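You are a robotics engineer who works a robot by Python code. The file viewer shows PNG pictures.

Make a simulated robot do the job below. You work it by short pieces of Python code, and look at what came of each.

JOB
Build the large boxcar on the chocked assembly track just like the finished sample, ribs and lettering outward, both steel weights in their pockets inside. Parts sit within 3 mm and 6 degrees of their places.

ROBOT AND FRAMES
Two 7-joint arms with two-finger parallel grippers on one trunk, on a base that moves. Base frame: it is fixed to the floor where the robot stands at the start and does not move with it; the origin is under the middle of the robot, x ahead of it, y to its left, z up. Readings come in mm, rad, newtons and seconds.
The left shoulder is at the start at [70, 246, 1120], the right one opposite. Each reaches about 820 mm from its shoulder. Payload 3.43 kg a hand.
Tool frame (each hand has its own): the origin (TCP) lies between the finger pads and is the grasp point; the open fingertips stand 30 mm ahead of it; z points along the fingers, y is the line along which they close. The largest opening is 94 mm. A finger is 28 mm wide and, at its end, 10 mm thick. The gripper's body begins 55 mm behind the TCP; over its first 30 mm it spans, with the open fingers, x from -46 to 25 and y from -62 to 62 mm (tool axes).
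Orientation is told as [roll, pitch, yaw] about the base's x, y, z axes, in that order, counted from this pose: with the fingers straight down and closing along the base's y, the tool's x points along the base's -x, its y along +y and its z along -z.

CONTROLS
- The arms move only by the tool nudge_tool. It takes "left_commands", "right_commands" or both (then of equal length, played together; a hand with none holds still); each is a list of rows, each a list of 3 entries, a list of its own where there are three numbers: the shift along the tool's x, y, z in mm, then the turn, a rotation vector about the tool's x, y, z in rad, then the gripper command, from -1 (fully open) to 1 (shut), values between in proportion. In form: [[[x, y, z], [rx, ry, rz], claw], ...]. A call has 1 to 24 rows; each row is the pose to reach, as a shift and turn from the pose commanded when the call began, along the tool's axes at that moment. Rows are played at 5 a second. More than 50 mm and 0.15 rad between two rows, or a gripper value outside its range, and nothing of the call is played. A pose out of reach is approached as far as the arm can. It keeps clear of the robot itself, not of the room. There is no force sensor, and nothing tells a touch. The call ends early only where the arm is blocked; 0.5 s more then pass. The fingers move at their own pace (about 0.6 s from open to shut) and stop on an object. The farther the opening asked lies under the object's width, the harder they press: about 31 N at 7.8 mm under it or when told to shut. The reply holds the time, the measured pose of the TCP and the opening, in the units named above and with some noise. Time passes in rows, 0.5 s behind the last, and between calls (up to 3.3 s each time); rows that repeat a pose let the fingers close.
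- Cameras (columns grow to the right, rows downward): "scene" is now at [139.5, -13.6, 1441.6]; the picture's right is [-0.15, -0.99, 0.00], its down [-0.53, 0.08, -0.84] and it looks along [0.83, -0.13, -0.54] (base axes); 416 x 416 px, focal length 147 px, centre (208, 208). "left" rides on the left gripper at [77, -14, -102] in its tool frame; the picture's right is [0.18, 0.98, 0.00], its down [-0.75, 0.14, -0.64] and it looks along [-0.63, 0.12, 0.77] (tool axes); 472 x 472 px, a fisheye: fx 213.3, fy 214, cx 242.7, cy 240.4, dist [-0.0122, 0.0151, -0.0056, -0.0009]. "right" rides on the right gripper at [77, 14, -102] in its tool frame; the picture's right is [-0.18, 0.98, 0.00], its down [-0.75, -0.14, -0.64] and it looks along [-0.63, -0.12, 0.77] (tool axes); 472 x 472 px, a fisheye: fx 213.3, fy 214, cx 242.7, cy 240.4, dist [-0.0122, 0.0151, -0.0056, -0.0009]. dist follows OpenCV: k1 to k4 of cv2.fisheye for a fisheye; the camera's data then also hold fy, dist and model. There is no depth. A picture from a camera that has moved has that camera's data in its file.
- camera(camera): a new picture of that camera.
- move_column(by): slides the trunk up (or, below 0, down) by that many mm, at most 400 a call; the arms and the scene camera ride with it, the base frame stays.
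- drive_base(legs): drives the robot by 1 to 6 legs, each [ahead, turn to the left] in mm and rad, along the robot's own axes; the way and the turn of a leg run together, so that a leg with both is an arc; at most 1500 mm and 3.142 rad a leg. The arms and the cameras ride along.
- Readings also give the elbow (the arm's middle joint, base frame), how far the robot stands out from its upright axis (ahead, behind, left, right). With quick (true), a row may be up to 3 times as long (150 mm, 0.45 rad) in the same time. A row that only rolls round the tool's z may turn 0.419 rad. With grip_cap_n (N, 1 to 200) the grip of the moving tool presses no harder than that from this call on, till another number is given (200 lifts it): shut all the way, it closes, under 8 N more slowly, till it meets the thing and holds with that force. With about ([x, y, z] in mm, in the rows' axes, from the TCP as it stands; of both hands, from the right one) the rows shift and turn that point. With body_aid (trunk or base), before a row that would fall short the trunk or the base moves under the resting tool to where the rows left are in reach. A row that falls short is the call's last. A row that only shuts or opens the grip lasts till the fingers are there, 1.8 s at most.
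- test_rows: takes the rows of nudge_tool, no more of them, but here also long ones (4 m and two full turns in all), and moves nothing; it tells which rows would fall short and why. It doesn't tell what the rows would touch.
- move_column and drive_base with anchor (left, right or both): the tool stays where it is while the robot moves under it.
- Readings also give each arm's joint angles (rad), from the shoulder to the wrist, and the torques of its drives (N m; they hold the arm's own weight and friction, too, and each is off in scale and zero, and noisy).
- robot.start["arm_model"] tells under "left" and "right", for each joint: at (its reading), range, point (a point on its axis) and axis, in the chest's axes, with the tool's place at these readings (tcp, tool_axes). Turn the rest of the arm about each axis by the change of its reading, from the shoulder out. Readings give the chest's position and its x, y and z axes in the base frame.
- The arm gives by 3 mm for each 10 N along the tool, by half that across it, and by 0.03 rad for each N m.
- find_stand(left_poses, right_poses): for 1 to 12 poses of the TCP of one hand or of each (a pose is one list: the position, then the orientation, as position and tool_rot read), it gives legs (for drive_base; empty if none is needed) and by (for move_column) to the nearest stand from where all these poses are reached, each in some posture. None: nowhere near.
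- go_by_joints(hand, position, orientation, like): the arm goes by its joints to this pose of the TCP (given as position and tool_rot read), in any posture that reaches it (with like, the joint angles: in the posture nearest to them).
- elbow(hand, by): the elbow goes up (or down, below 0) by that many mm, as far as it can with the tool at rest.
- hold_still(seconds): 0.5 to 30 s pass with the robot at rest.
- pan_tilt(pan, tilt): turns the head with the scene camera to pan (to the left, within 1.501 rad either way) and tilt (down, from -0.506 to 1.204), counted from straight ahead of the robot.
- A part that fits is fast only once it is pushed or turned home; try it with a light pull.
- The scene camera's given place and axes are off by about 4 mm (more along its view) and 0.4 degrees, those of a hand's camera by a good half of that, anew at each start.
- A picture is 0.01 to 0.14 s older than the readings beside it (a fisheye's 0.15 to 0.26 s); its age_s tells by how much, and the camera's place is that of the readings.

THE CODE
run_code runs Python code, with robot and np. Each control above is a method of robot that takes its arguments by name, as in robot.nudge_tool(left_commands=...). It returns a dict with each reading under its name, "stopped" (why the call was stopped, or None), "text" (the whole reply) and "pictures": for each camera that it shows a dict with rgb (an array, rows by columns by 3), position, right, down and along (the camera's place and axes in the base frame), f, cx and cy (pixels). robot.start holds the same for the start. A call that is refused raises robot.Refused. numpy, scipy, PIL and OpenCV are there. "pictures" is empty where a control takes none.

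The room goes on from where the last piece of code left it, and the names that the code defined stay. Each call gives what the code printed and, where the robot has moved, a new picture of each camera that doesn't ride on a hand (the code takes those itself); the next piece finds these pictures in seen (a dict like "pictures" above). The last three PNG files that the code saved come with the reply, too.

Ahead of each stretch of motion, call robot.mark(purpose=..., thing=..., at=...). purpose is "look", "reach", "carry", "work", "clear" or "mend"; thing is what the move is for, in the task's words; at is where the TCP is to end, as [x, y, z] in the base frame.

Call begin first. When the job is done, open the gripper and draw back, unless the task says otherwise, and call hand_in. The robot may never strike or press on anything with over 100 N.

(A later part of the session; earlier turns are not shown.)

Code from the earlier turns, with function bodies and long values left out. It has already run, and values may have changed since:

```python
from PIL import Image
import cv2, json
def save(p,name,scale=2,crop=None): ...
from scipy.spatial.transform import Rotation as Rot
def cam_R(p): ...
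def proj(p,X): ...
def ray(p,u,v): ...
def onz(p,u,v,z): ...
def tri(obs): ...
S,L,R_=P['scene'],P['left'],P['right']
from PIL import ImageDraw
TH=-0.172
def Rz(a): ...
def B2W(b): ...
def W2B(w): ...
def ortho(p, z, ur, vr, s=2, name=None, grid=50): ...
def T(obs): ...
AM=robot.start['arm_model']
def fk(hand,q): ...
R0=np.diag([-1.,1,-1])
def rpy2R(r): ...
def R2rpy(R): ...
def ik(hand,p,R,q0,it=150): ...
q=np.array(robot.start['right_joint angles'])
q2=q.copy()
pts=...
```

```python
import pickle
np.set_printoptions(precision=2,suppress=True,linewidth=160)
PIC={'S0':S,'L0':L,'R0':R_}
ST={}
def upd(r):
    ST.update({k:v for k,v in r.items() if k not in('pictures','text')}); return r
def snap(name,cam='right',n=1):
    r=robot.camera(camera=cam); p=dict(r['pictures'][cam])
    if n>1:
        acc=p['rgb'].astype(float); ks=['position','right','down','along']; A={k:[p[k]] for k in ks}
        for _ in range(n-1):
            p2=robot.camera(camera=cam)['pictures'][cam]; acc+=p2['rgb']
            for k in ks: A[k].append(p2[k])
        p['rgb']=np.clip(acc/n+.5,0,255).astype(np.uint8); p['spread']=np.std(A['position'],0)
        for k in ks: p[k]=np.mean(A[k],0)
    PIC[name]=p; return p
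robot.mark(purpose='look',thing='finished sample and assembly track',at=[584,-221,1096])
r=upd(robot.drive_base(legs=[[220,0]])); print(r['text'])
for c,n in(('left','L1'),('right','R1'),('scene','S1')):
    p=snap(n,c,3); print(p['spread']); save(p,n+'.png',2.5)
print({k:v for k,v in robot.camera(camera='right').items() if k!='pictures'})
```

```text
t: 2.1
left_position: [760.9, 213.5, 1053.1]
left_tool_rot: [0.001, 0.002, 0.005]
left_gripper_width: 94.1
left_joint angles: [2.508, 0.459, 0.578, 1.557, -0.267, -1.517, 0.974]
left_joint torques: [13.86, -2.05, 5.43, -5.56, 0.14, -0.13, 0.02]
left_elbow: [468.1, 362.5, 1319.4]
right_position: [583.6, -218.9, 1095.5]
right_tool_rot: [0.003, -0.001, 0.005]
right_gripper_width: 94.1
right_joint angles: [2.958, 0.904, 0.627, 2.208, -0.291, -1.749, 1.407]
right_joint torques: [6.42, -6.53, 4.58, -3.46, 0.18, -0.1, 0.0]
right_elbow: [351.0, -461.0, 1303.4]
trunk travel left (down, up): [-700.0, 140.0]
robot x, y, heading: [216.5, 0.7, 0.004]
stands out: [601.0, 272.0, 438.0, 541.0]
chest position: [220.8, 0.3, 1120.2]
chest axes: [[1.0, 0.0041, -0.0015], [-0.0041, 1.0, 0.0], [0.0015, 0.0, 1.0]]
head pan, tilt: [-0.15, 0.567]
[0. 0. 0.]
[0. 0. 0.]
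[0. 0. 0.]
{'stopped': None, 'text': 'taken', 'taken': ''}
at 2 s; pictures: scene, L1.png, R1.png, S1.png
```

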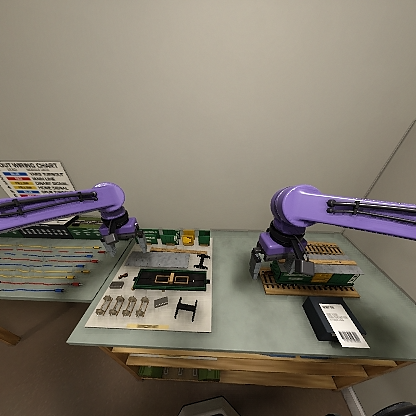

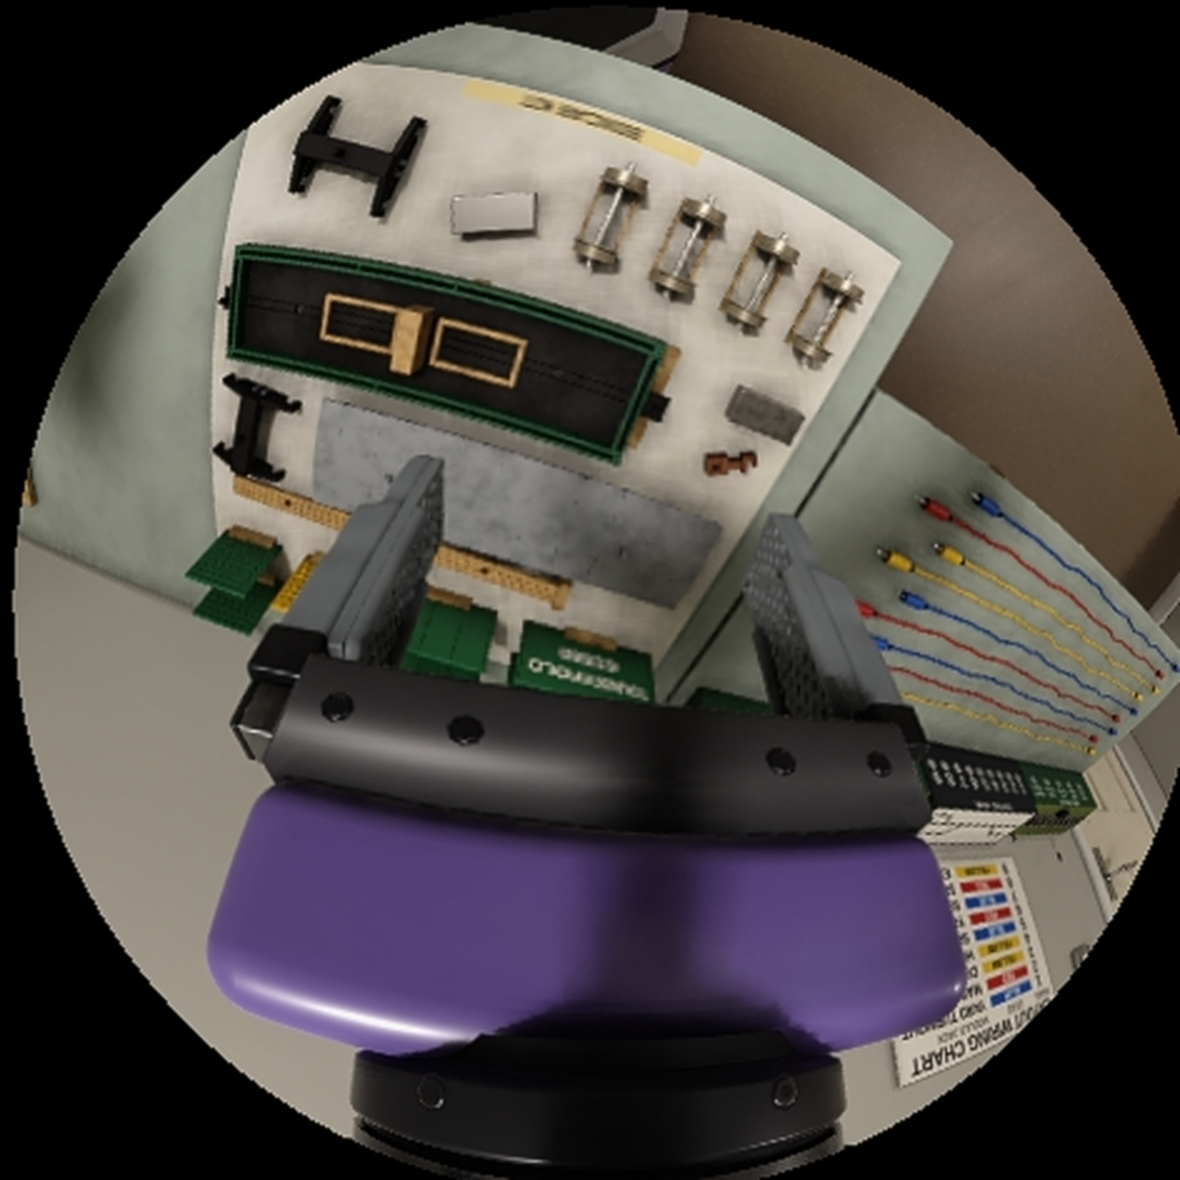

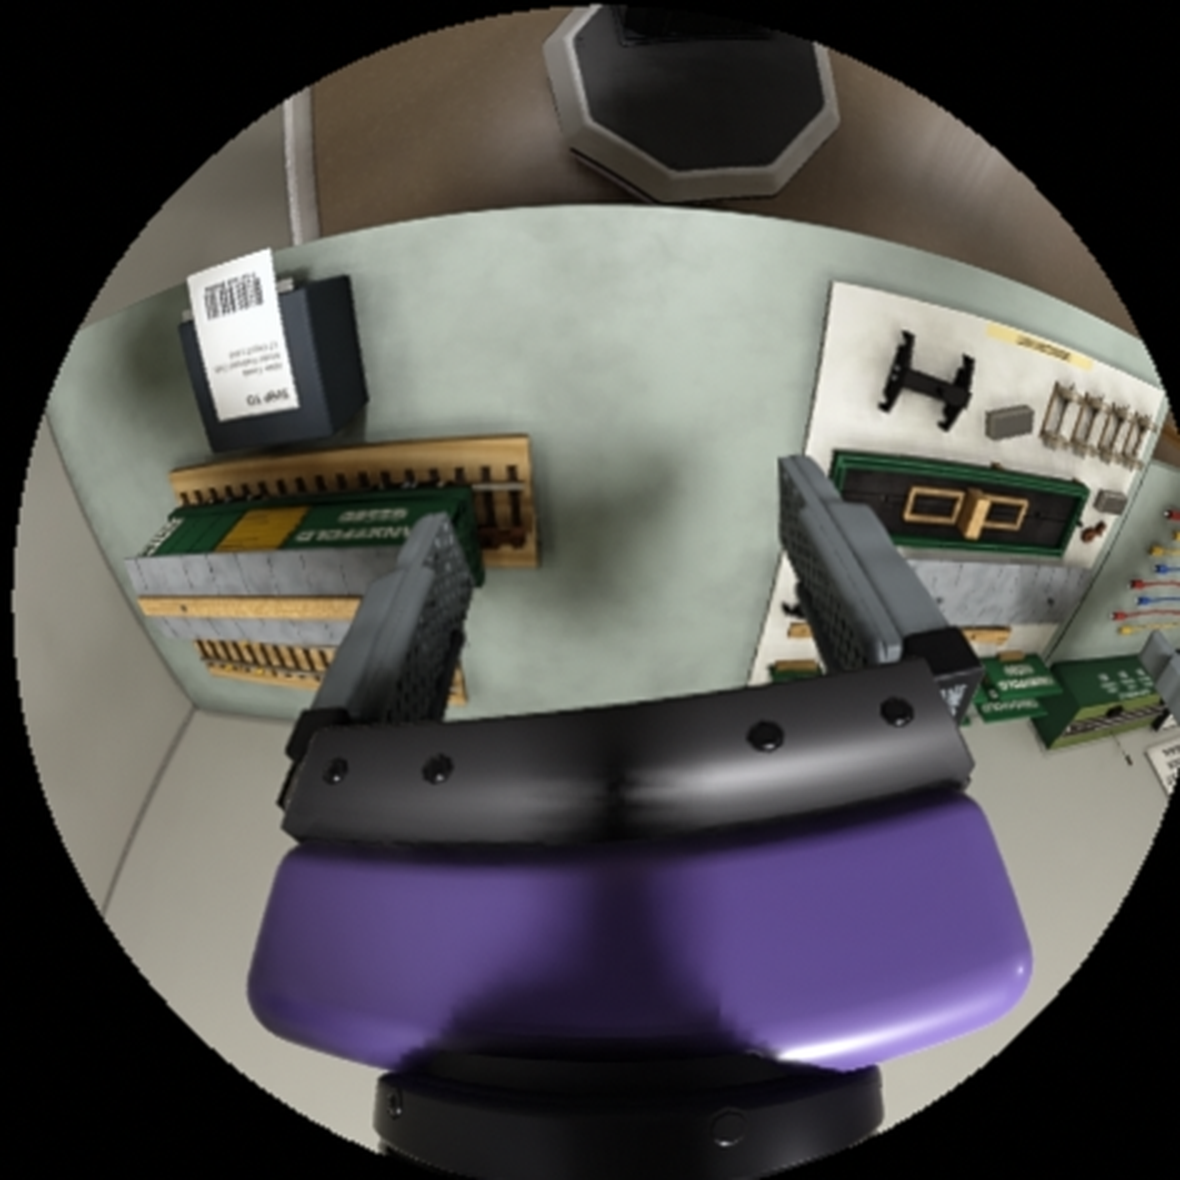

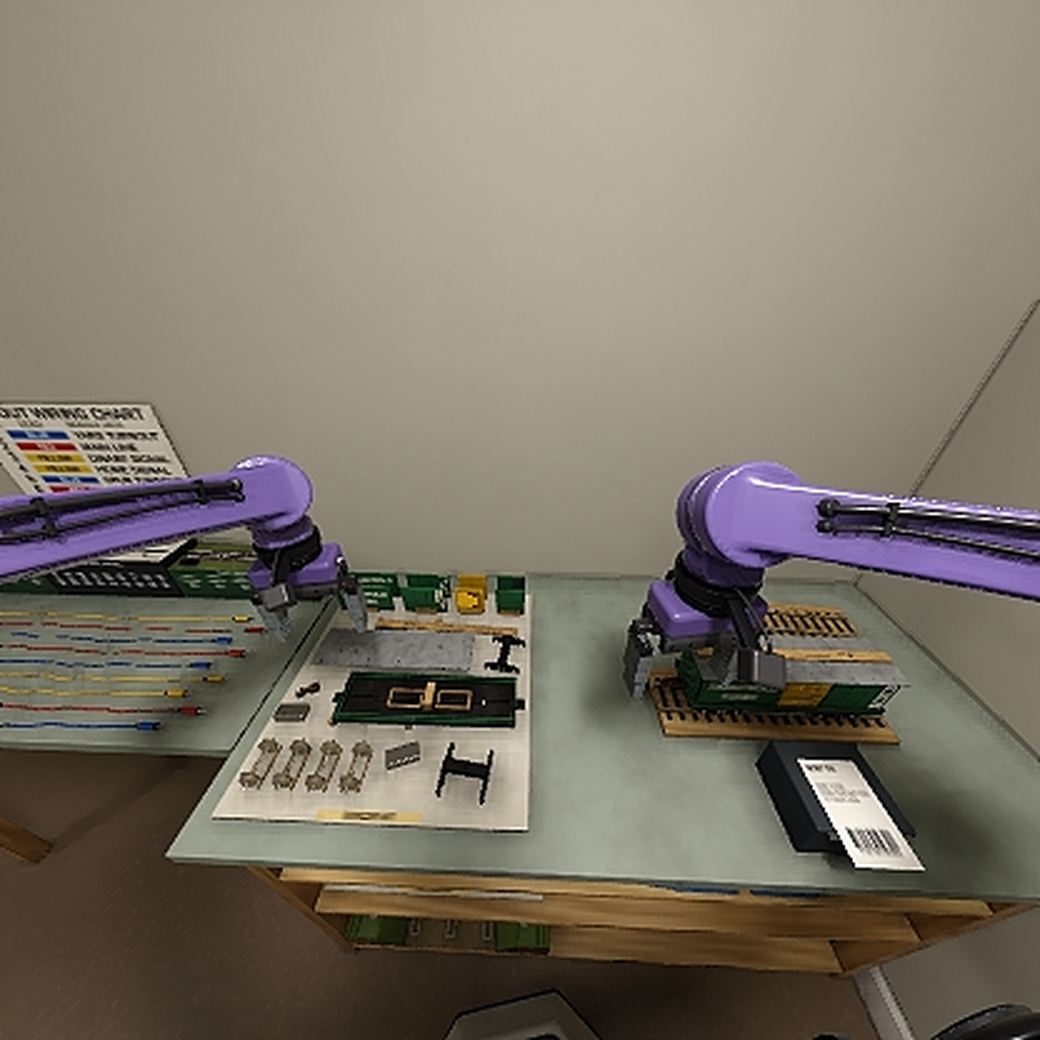

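```python
L1,R1,S1=PIC['L1'],PIC['R1'],PIC['S1']
ortho(L1,805,(550,1050),(20,520),2.6,'a.png',50)
def view(p,target,name=None,fov=40,size=1000,up=(0,0,1),aspect=1.0,ret=False):
    # virtual pinhole looking at world point
    a=np.array(target,float)-p['position']; a/=np.linalg.norm(a)
    r=np.cross(a,np.array(up,float)); r/=np.linalg.norm(r); d=np.cross(a,r)
    W=size;H=int(size*aspect); f=W/2/np.tan(np.radians(fov/2))
    xx,yy=np.meshgrid((np.arange(W)+.5-W/2)/f,(np.arange(H)+.5-H/2)/f)
    X=p['position']+100*(a+xx.reshape(-1,1)*r+yy.reshape(-1,1)*d)
    q=(proj(p,X)-.5).astype(np.float32).reshape(H,W,2)
    im=cv2.remap(p['rgb'],q[...,0],q[...,1],cv2.INTER_CUBIC)
    V=dict(rgb=im,position=p['position'],right=r,down=d,along=a,f=f,cx=W/2,cy=H/2)
    if name: Image.fromarray(im).save(name)
    return V
view(R1,B2W([770,-380,870]),'b.png',60,1200,aspect=.7)
view(R1,B2W([800,270,810]),'c.png',60,1200,aspect=.8)
```

```text
at 2 s; pictures: a.png, b.png, c.png
```

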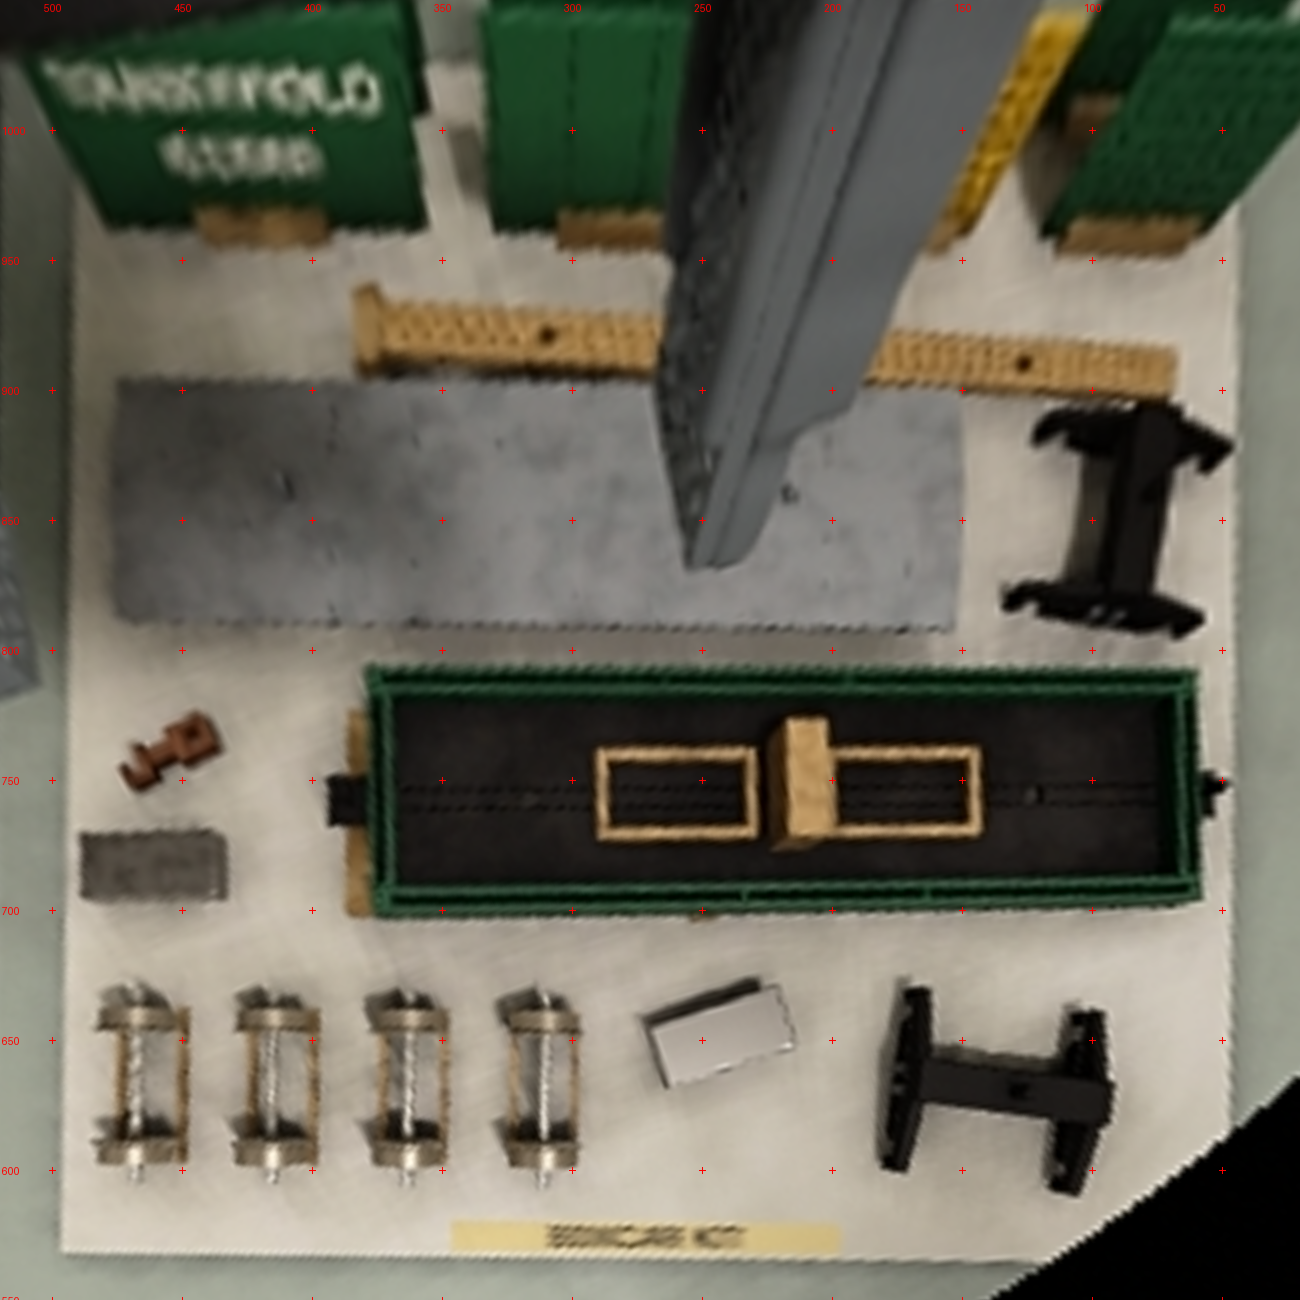

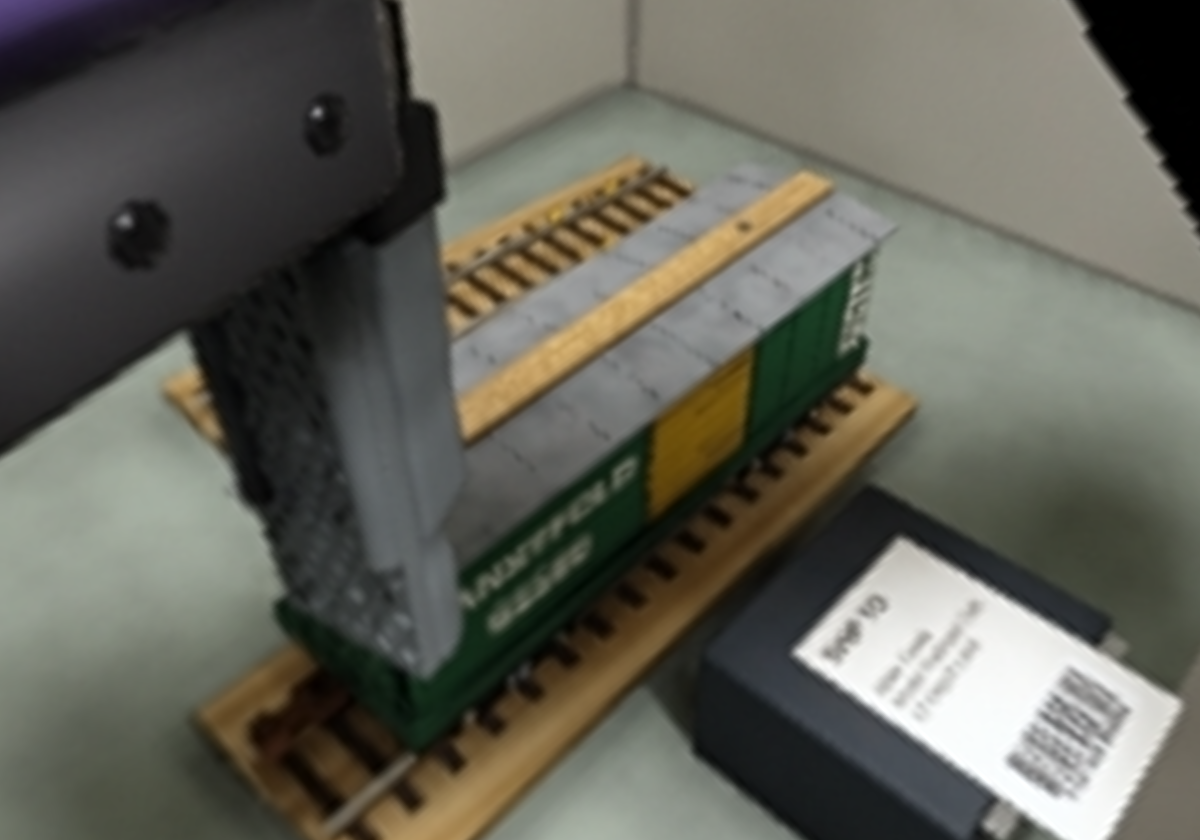

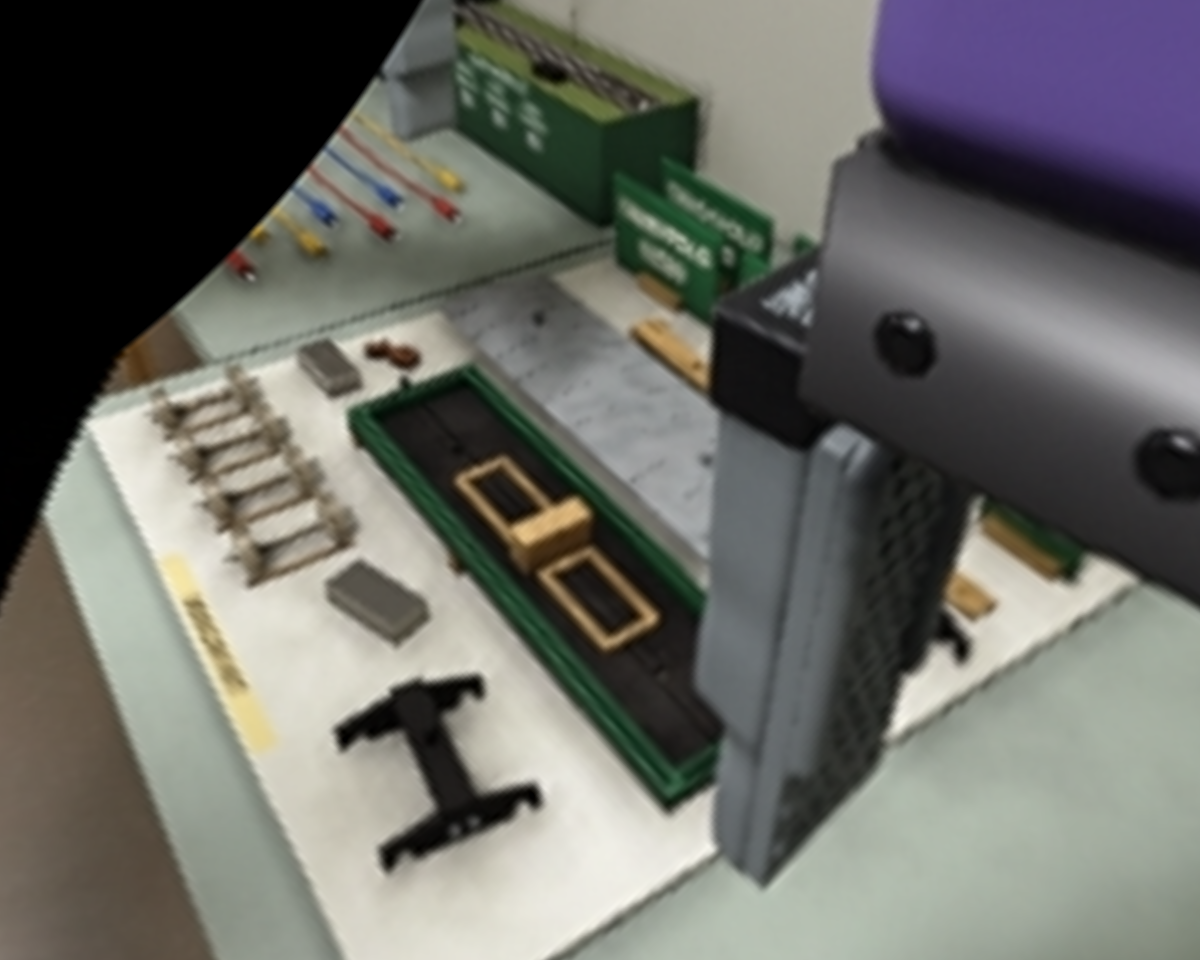

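```python
robot.mark(purpose='look',thing='finished sample and assembly track',at=[float(x) for x in B2W([440,-20,1096])])
r=upd(robot.drive_base(legs=[[0,1.386],[-415,0]])); print(r['text'])
r=upd(robot.pan_tilt(pan=-1.5,tilt=0.75))
print(W2B(ST['chest position']),W2B(ST['right_position']))
p=snap('S2','scene'); save(p,'a.png',2.5)
p=snap('R2','right'); save(p,'b.png',2)
```

```text
t: 8.4
left_position: [35.1, 170.6, 1055.2]
left_tool_rot: [0.0, -0.001, 1.393]
left_gripper_width: 94.1
left_joint angles: [2.508, 0.459, 0.576, 1.559, -0.267, -1.515, 0.972]
left_joint torques: [14.26, -2.18, 5.1, -5.09, -0.05, 0.03, 0.03]
left_elbow: [-161.0, -90.6, 1322.0]
right_position: [429.0, -81.9, 1096.0]
right_tool_rot: [0.002, -0.003, 1.396]
right_gripper_width: 94.1
right_joint angles: [2.958, 0.904, 0.625, 2.206, -0.29, -1.749, 1.405]
right_joint torques: [6.78, -6.12, 4.54, -3.09, 0.04, -0.01, 0.02]
right_elbow: [628.4, -354.0, 1304.5]
trunk travel left (down, up): [-700.0, 140.0]
robot x, y, heading: [148.9, -393.3, 1.394]
stands out: [598.0, 272.0, 438.0, 541.0]
chest position: [147.8, -398.5, 1120.3]
chest axes: [[0.1773, 0.9842, 0.0007], [-0.9842, 0.1773, 0.0], [-0.0001, -0.0007, 1.0]]
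head pan, tilt: [-0.15, 0.567]
[ 213.76 -364.59 1119.4 ] [ 437.55   -5.8  1096.9 ]
at 10 s; pictures: scene, a.png, b.png
```

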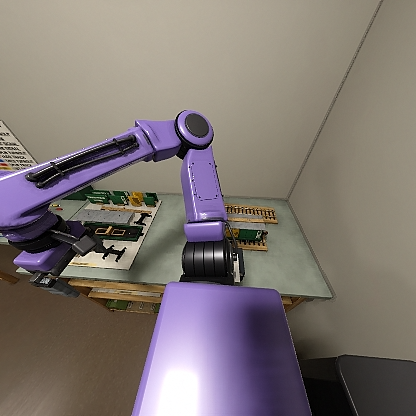

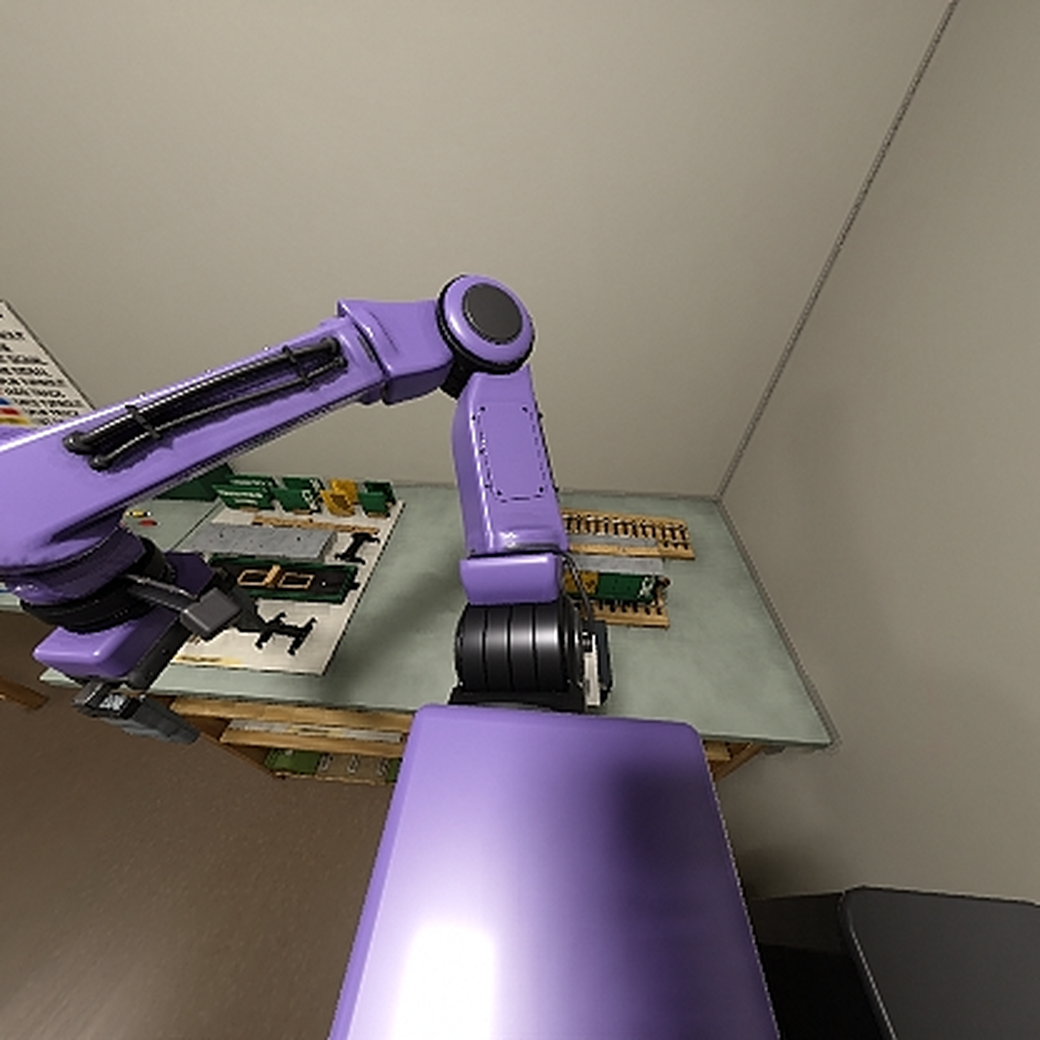

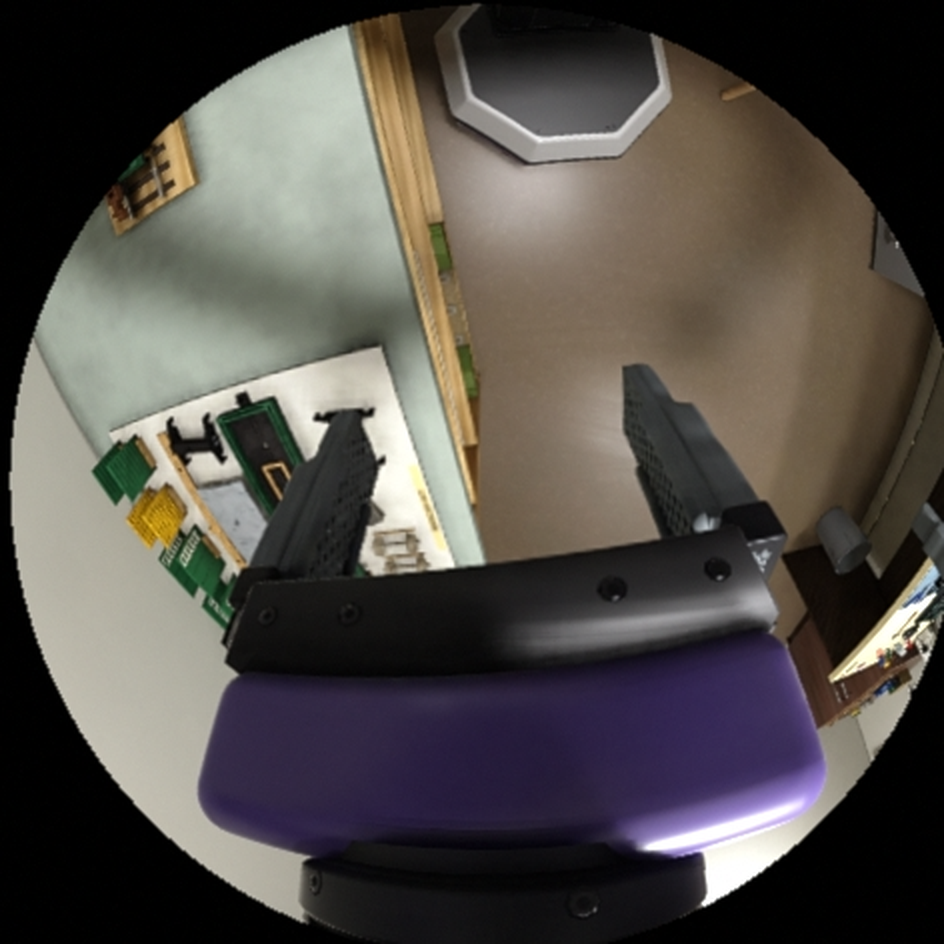

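```python
def T(obs):
    X,r=tri(obs); return np.round(W2B(X),1),np.round(np.array(r),1).tolist()
S2=PIC['S2']; print({k:v for k,v in S2.items() if k!='rgb'})
for z in(500,700,800): print(W2B(onz(S2,845/2.5,888/2.5,z)))
print('roof corner',T([(R1,128/2.5,557/2.5),(S1,910/2.5,684/2.5),(S2,664/2.5,573/2.5)]))
print('track far right corner',T([(R1,208/2.5,673/2.5),(S1,843/2.5,610/2.5),(S2,690/2.5,519/2.5)]))
print('sample board',T([(R1,170/2.5,470/2.5),(S1,899/2.5,741/2.5),(S2,668/2.5,626/2.5)]))
# ---- motion helpers (bench frame) ----
def RB(psi,pitch=0,roll=0):
    "tool rotation in the bench frame; pitch>0 points the fingers away from the camera side"
    return Rz(psi)@Rot.from_rotvec([0,-pitch,0]).as_matrix()@Rot.from_rotvec([roll,0,0]).as_matrix()@R0
def meas(hand='right'):
    return W2B(ST[hand+'_position']),Rz(-TH)@rpy2R(ST[hand+'_tool_rot'])
CMD={}
def sync():
    CMD['p'],CMD['R']=meas()
sync(); CMD['g']=-1.
def claw(w): return float(np.clip(1-2*w/94.1,-1,1))
def rows_of(poses):
    p0,Rc=CMD['p'],CMD['R']
    return [[[float(x) for x in Rc.T@(p-p0)],[float(x) for x in Rot.from_matrix(Rc.T@R).as_rotvec()],float(g)] for p,R,g in poses]
def seg(a,b,step,rstep=0.14):
    (p0,Ra,g0),(p1,Rb,g1)=a,b; rv=Rot.from_matrix(Rb@Ra.T).as_rotvec()
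    n=max(1,int(np.ceil(max(np.linalg.norm(p1-p0)/step,np.linalg.norm(rv)/rstep)-1e-6)))
    return [(p0+(p1-p0)*k/n,Rot.from_rotvec(rv*k/n).as_matrix()@Ra,g1) for k in range(1,n+1)]
def plan(wps,start=None):
    "wps: (pos,R or None,opening or None[,step])"
    cur=start or (CMD['p'],CMD['R'],CMD['g']); out=[]
    for w in wps:
        nxt=(np.array(w[0],float),cur[1] if w[1] is None else w[1],cur[2] if w[2] is None else claw(w[2]))
        out+=seg(cur,nxt,w[3] if len(w)>3 else 45); cur=nxt
    return out
def show():
    p,R=meas(); e=Rot.from_matrix(R@CMD['R'].T).as_rotvec()
    print('t',ST['t'],'tcp',p,'err',p-CMD['p'],'rot err(mrad)',e*1000,'open',ST['right_gripper_width'],'q',np.array(ST['right_joint angles']),'chest',W2B(ST['chest position']))
def play(poses,quiet=False,**kw):
    while poses:
        ch,poses=poses[:24],poses[24:]
        r=upd(robot.nudge_tool(right_commands=rows_of(ch),**kw))
        CMD['p'],CMD['R'],CMD['g']=ch[-1]
        if r['stopped']:
            print('STOPPED',r['stopped']); print(r['text']); sync(); return False
    if not quiet: show()
    return True
def go(*wps,**kw): return play(plan(wps),**kw)
def test(*wps):
    pts=[];cur=(CMD['p'],CMD['R'],CMD['g'])
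    for w in wps:
        cur=(np.array(w[0],float),cur[1] if w[1] is None else w[1],cur[2]); pts.append(cur)
    print(robot.test_rows(right_commands=rows_of(pts))['text'])
def mark(purpose,thing,b): robot.mark(purpose=purpose,thing=thing,at=[round(float(x),1) for x in B2W(b)])
test(([800,-130,1000],RB(-np.pi/2+np.pi,0),None),([950,-330,1000],RB(np.pi/2),None),([950,-600,1000],RB(np.pi/2),None),([950,-600,830],RB(np.pi/2),None))
test(([800,-130,1000],RB(0),None),([950,-330,1000],RB(0),None),([950,-600,1000],RB(0),None),([950,-600,830],RB(0),None))
test(([800,-130,1000],RB(np.pi/2),None),([950,-330,1000],RB(2.5),None),([950,-400,1000],RB(3.1),None),([950,-600,1000],RB(3.1),None),([950,-600,830],RB(3.1),None))
```

```text
{'position': array([ 240.3, -356.5, 1425.6]), 'right': array([-0.1 , -0.99,  0.  ]), 'down': array([-0.68,  0.07, -0.73]), 'along': array([ 0.73, -0.08, -0.68]), 'f': 147.1, 'cx': 208.0, 'cy': 208.0, 'age_s': 0.039}
[ 368.48 -885.4   500.  ]
[ 353.2  -761.09  700.  ]
[ 345.56 -698.94  800.  ]
roof corner (array([ 712.6, -531.8,  926.3]), [[-1.6, 0.8], [-1.9, -0.1], [0.3, 0.4]])
track far right corner (array([ 994.9, -688.3,  800.1]), [[-1.0, -0.4], [-1.1, -0.8], [0.0, 0.5]])
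sample board (array([ 689.6, -566.6,  802.4]), [[-1.0, 0.5], [-1.1, 0.4], [0.2, -0.1]])
every row is in reach
every row is in reach
every row is in reach
at 10 s; pictures: scene
```

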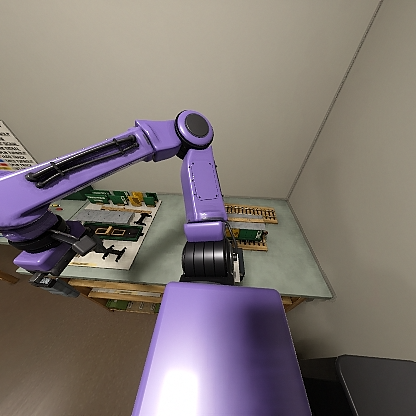

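```python
mark('look','finished sample',[770,-110,910])
go(([640,-60,1040],RB(2.3),None),([770,-110,910],RB(np.pi),None))
p=snap('R3','right',3); save(p,'a.png',2)
view(p,B2W([765,-240,860]),'b.png',60,1100,aspect=.9)
```

```text
STOPPED stopped in row 12 (right hand): the arm was blocked; the commanded pose is now the measured one
t: 13.1
left_position: [34.5, 172.0, 1054.2]
left_tool_rot: [0.0, 0.001, 1.393]
left_gripper_width: 94.1
left_joint angles: [2.508, 0.459, 0.576, 1.559, -0.267, -1.513, 0.972]
left_joint torques: [13.48, -2.38, 5.03, -5.02, -0.05, 0.03, -0.01]
left_elbow: [-162.6, -88.4, 1320.7]
right_position: [689.0, -208.6, 966.9]
right_tool_rot: [0.001, 0.0, 2.611]
right_gripper_width: 94.1
right_joint angles: [2.405, 2.187, 1.134, 2.225, -0.475, -2.862, 0.175]
right_joint torques: [3.47, -6.96, 4.68, 1.3, 0.02, -0.12, -0.02]
right_elbow: [634.2, -504.2, 1002.5]
right joints allow a turn about the tool's z of: [3.491, -3.142]
trunk travel left (down, up): [-701.0, 139.0]
robot x, y, heading: [148.9, -393.2, 1.394]
stands out: [599.0, 272.0, 439.0, 593.0]
chest position: [146.7, -397.8, 1120.0]
chest axes: [[0.1774, 0.9841, 0.0001], [-0.9841, 0.1774, -0.0006], [-0.0006, 0.0, 1.0]]
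head pan, tilt: [-1.497, 0.75]
stopped in row 12 (right hand): the arm was blocked; the commanded pose is now the measured one
at 13 s; pictures: scene, a.png, b.png
```

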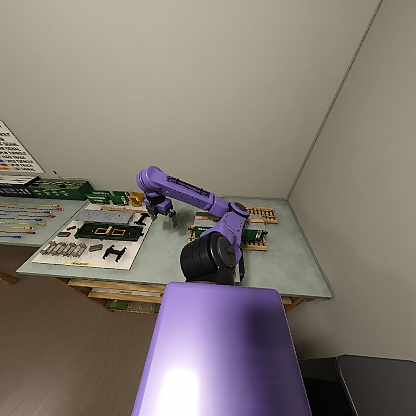

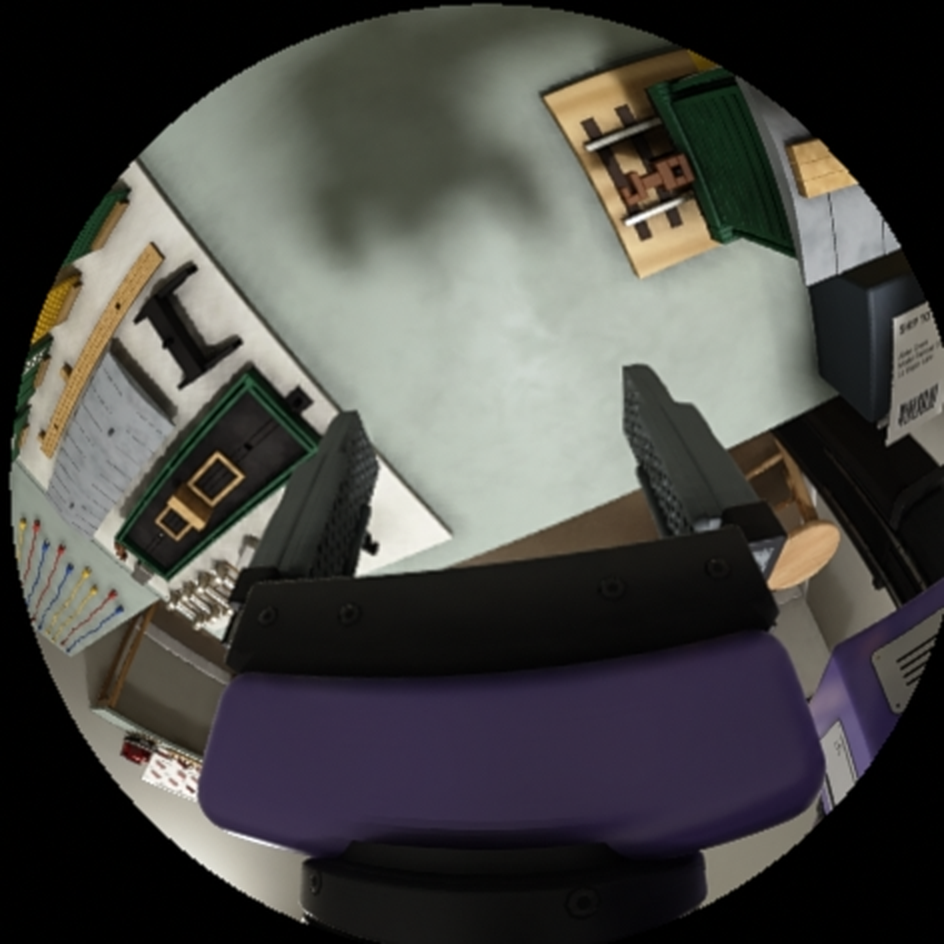

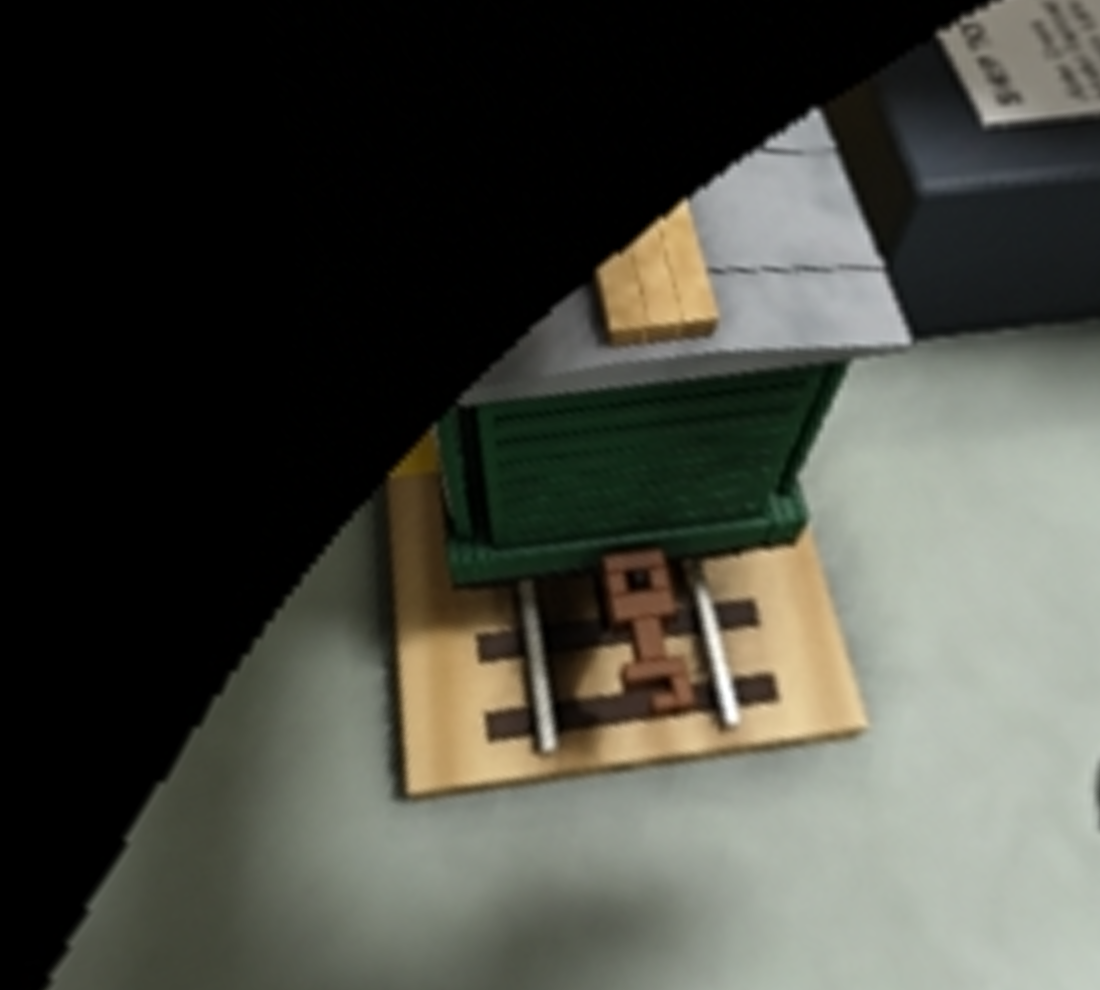

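```python
p=snap('S3','scene',3); save(p,'a.png',7,(130,150,300,290))
def chest():
    return np.array(ST['chest position']),np.array(ST['chest axes']).T
def to_chest(pb,Rb,ch=None):
    c,A=ch or chest(); return A.T@(B2W(pb)-c),A.T@Rz(TH)@Rb
def elbow_b(q,ch=None):
    c,A=ch or chest(); return W2B(c+A@fk('right',q)[2][3])
print(elbow_b(ST['right_joint angles']),W2B(ST['right_elbow']))
rng=np.random.default_rng(0); RG=np.array(AM['right']['range'])
def sols(pb,Rb,n=60,ch=None):
    pc,Rc=to_chest(pb,Rb,ch); out=[]
    for _ in range(n):
        q,e1,e2=ik('right',pc,Rc,rng.uniform(RG[:,0],RG[:,1]),80)
        if e1<.5 and e2<.005: out.append(np.r_[q,elbow_b(q,ch),np.minimum(q-RG[:,0],RG[:,1]-q).min()])
    out=np.array(out); return out[np.argsort(-out[:,9])] if len(out) else out
for pb,psi in(([714,-88,967],2.78),([950,-450,850],np.pi/2)):
    print(pb); print(sols(pb,RB(psi))[:22])
```

```text
[ 710.59 -388.45 1004.24] [ 711.14 -388.21 1002.5 ]
[714, -88, 967]
[[   2.94    0.13   -0.88    2.22    0.33   -0.81   -1.98  518.9  -222.67 1394.88    0.03]
 [   2.94    0.13   -0.88    2.22    0.33   -0.81   -1.98  518.95 -222.67 1394.87    0.03]
 [   2.94    0.13   -0.88    2.22    0.33   -0.81   -1.98  518.98 -222.67 1394.87    0.03]
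 [   2.83    0.05   -0.92    2.22    0.55   -0.84   -2.14  496.42 -194.56 1389.59    0.13]
 [   2.71   -0.04   -0.97    2.22   -2.83    0.91    0.36  471.68 -162.36 1377.24    0.03]
 [   2.71   -0.04   -0.97    2.22   -2.83    0.91    0.36  471.68 -162.36 1377.24    0.03]
 [   2.71   -0.04   -0.97    2.22   -2.83    0.91    0.36  471.68 -162.36 1377.24    0.03]
 [   0.36    2.54    2.31    2.22    1.97    1.1     1.46  641.7  -361.27 1338.2     0.03]
 [   0.36    2.54    2.31    2.22    1.97    1.1     1.46  641.7  -361.27 1338.2     0.03]
 [   0.36    2.54    2.31    2.22   -0.58   -1.1    -1.09  641.7  -361.34 1338.17    0.03]
 [   2.44   -0.2    -1.12    2.22   -2.54    1.13    0.02  427.59 -101.07 1331.79    0.2 ]
 [   0.46    2.47    2.29    2.22   -0.64   -1.19   -1.    656.29 -375.87 1320.04    0.1 ]
 [   0.47    2.46    2.29    2.22   -0.65   -1.2    -0.98  658.38 -377.9  1317.15    0.11]
 [   2.24   -0.29   -1.24    2.22   -2.42    1.33   -0.16  405.89  -67.33 1288.9     0.12]
 [   2.2    -0.3    -1.26    2.22   -2.4     1.37   -0.19  402.57  -61.71 1279.77    0.1 ]
 [   2.12   -0.32   -1.32    2.22   -2.38    1.44   -0.25  397.04  -51.87 1261.79    0.08]
 [   0.91    2.23    2.1     2.22    1.41    1.58    1.52  702.28 -415.62 1229.53    0.29]
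 [   0.99    2.21    2.06    2.22   -0.81   -1.64   -0.65  706.8  -418.67 1215.12    0.29]
 [   1.06    2.19    2.02    2.22   -0.81   -1.69   -0.62  710.25 -420.68 1202.66    0.29]
 [   1.85   -0.36   -1.5     2.22   -2.32    1.73   -0.44  386.04  -26.96 1195.31    0.04]
 [   1.73    2.1     1.58    2.22    0.84    2.16    1.3   723.54 -418.93 1101.08    0.29]
 [   1.78    2.1     1.54    2.22   -0.79   -2.19   -0.32  723.5  -417.82 1094.62    0.29]]
[950, -450, 850]
[[   0.46    2.24    1.07    1.38    2.83    0.91    1.07  702.37 -382.46 1256.52    0.03]
 [   0.46    2.24    1.07    1.38    2.83    0.91    1.07  702.36 -382.47 1256.51    0.03]
 [   0.57    2.28    1.07    1.38    0.01   -0.92   -1.48  695.75 -402.56 1254.27    0.29]
 [   0.62    2.3     1.08    1.38    2.58    0.94    1.21  692.55 -411.97 1252.23    0.27]
 [  -0.08    2.09    1.16    1.38   -2.82    1.      0.66  724.37 -302.57 1240.33    0.04]
 [  -0.08    2.09    1.16    1.38   -2.82    1.      0.66  724.42 -302.36 1240.22    0.05]
 [   0.81    2.37    1.1     1.38   -0.33   -1.     -1.25  679.93 -446.05 1239.62    0.2 ]
 [  -0.11    2.08    1.17    1.38   -2.79    1.01    0.65  725.17 -299.09 1238.61    0.07]
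 [  -0.13    2.08    1.17    1.38   -2.77    1.02    0.63  725.85 -296.09 1237.06    0.09]
 [   2.94    1.08   -1.95    1.38    0.99   -1.04   -1.99  727.56 -288.06 1232.62    0.03]
 [   2.94    1.08   -1.95    1.38    0.99   -1.04   -1.99  727.56 -288.06 1232.62    0.03]
 [   2.94    1.08   -1.95    1.38    0.99   -1.04   -1.99  727.56 -288.06 1232.62    0.03]
 [   2.94    1.08   -1.95    1.38    0.99   -1.04   -1.99  727.56 -288.06 1232.62    0.03]
 [   2.94    1.08   -1.95    1.38    0.99   -1.04   -1.99  727.56 -288.06 1232.62    0.03]
 [   2.94    1.08   -1.95    1.38    0.99   -1.04   -1.99  727.56 -288.06 1232.62    0.03]
 [   0.97    2.42    1.13    1.38    2.02    1.1     1.43  668.94 -472.65 1222.35    0.14]
 [   2.62    1.13   -1.83    1.38    1.26   -1.16   -2.06  733.15 -257.96 1210.04    0.34]
 [  -0.54    2.01    1.32    1.38   -2.5     1.16    0.44  733.4  -256.49 1208.57    0.36]
 [   2.56    1.13   -1.8     1.38   -2.48    1.18    0.42  733.93 -253.04 1205.17    0.38]
 [   2.31    1.15   -1.68    1.38   -2.36    1.28    0.34  736.05 -234.97 1184.05    0.51]
 [  -0.84    1.99    1.46    1.38    1.5    -1.28   -2.09  736.05 -234.64 1183.73    0.31]
 [   2.09    1.16   -1.58    1.38    1.65   -1.37   -2.09  736.68 -222.66 1165.01    0.88]]
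at 13 s; pictures: a.png
```

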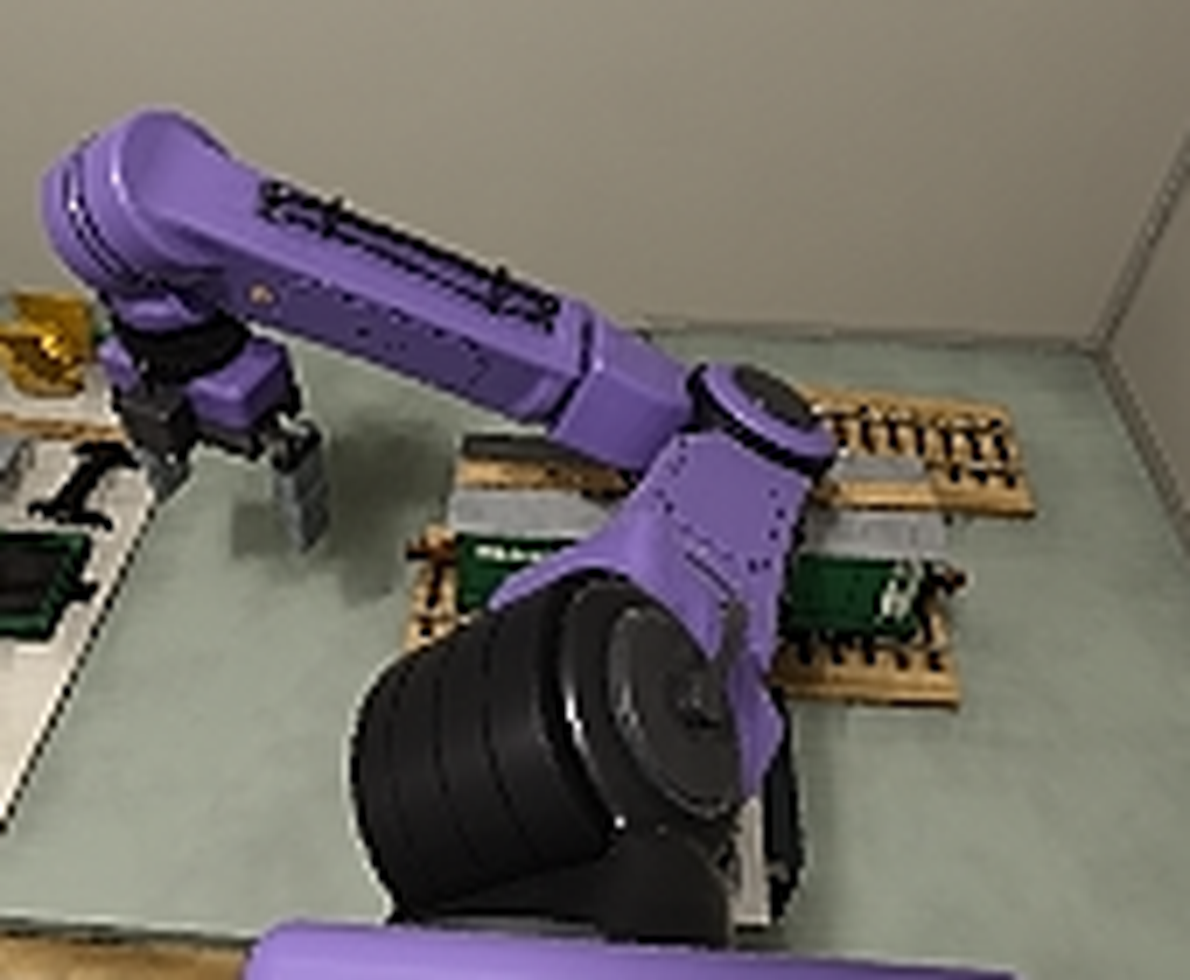

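```python
mark('mend','elbow clear of the finished sample',CMD['p'])
r=upd(robot.elbow(hand='right',by=300)); print(r['text']); print(W2B(ST['right_elbow'])); show()
p=snap('S4','scene',3)
a=Image.fromarray(S2['rgb']).crop((170,185,290,265)).resize((960,640),Image.LANCZOS)
b=Image.fromarray(PIC['S3']['rgb']).crop((170,185,290,265)).resize((960,640),Image.LANCZOS)
c=Image.new('RGB',(960,1280)); c.paste(a,(0,0)); c.paste(b,(0,640)); c.save('a.png')
```

```text
t: 16.2
left_position: [34.5, 171.8, 1054.6]
left_tool_rot: [0.0, 0.001, 1.393]
left_gripper_width: 94.1
left_joint angles: [2.51, 0.457, 0.576, 1.559, -0.265, -1.515, 0.972]
left_joint torques: [13.54, -1.75, 5.26, -5.6, 0.06, -0.06, -0.01]
left_elbow: [-162.6, -88.4, 1320.7]
right_position: [689.4, -209.0, 966.8]
right_tool_rot: [0.002, -0.002, 2.609]
right_gripper_width: 94.1
right_joint angles: [0.555, 2.412, 2.258, 2.227, -0.695, -1.274, -0.92]
right_joint torques: [2.49, 12.74, 4.5, -2.12, 0.09, -0.02, -0.03]
right_elbow: [592.7, -498.2, 1301.2]
trunk travel left (down, up): [-701.0, 139.0]
robot x, y, heading: [148.9, -393.2, 1.394]
stands out: [599.0, 272.0, 437.0, 594.0]
chest position: [148.0, -397.5, 1119.2]
chest axes: [[0.1772, 0.9842, 0.0001], [-0.9842, 0.1772, 0.0004], [0.0004, -0.0002, 1.0]]
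head pan, tilt: [-1.497, 0.75]
[ 669.22 -389.41 1301.2 ]
t 16.2 tcp [715.   -87.92 966.8 ] err [ 0.46 -0.33 -0.1 ] rot err(mrad) [-0.23  2.22 -2.  ] open 94.1 q [ 0.56  2.41  2.26  2.23 -0.69 -1.27 -0.92] chest [ 213.85 -366.3  1119.2 ]
at 16 s; pictures: scene, a.png
```

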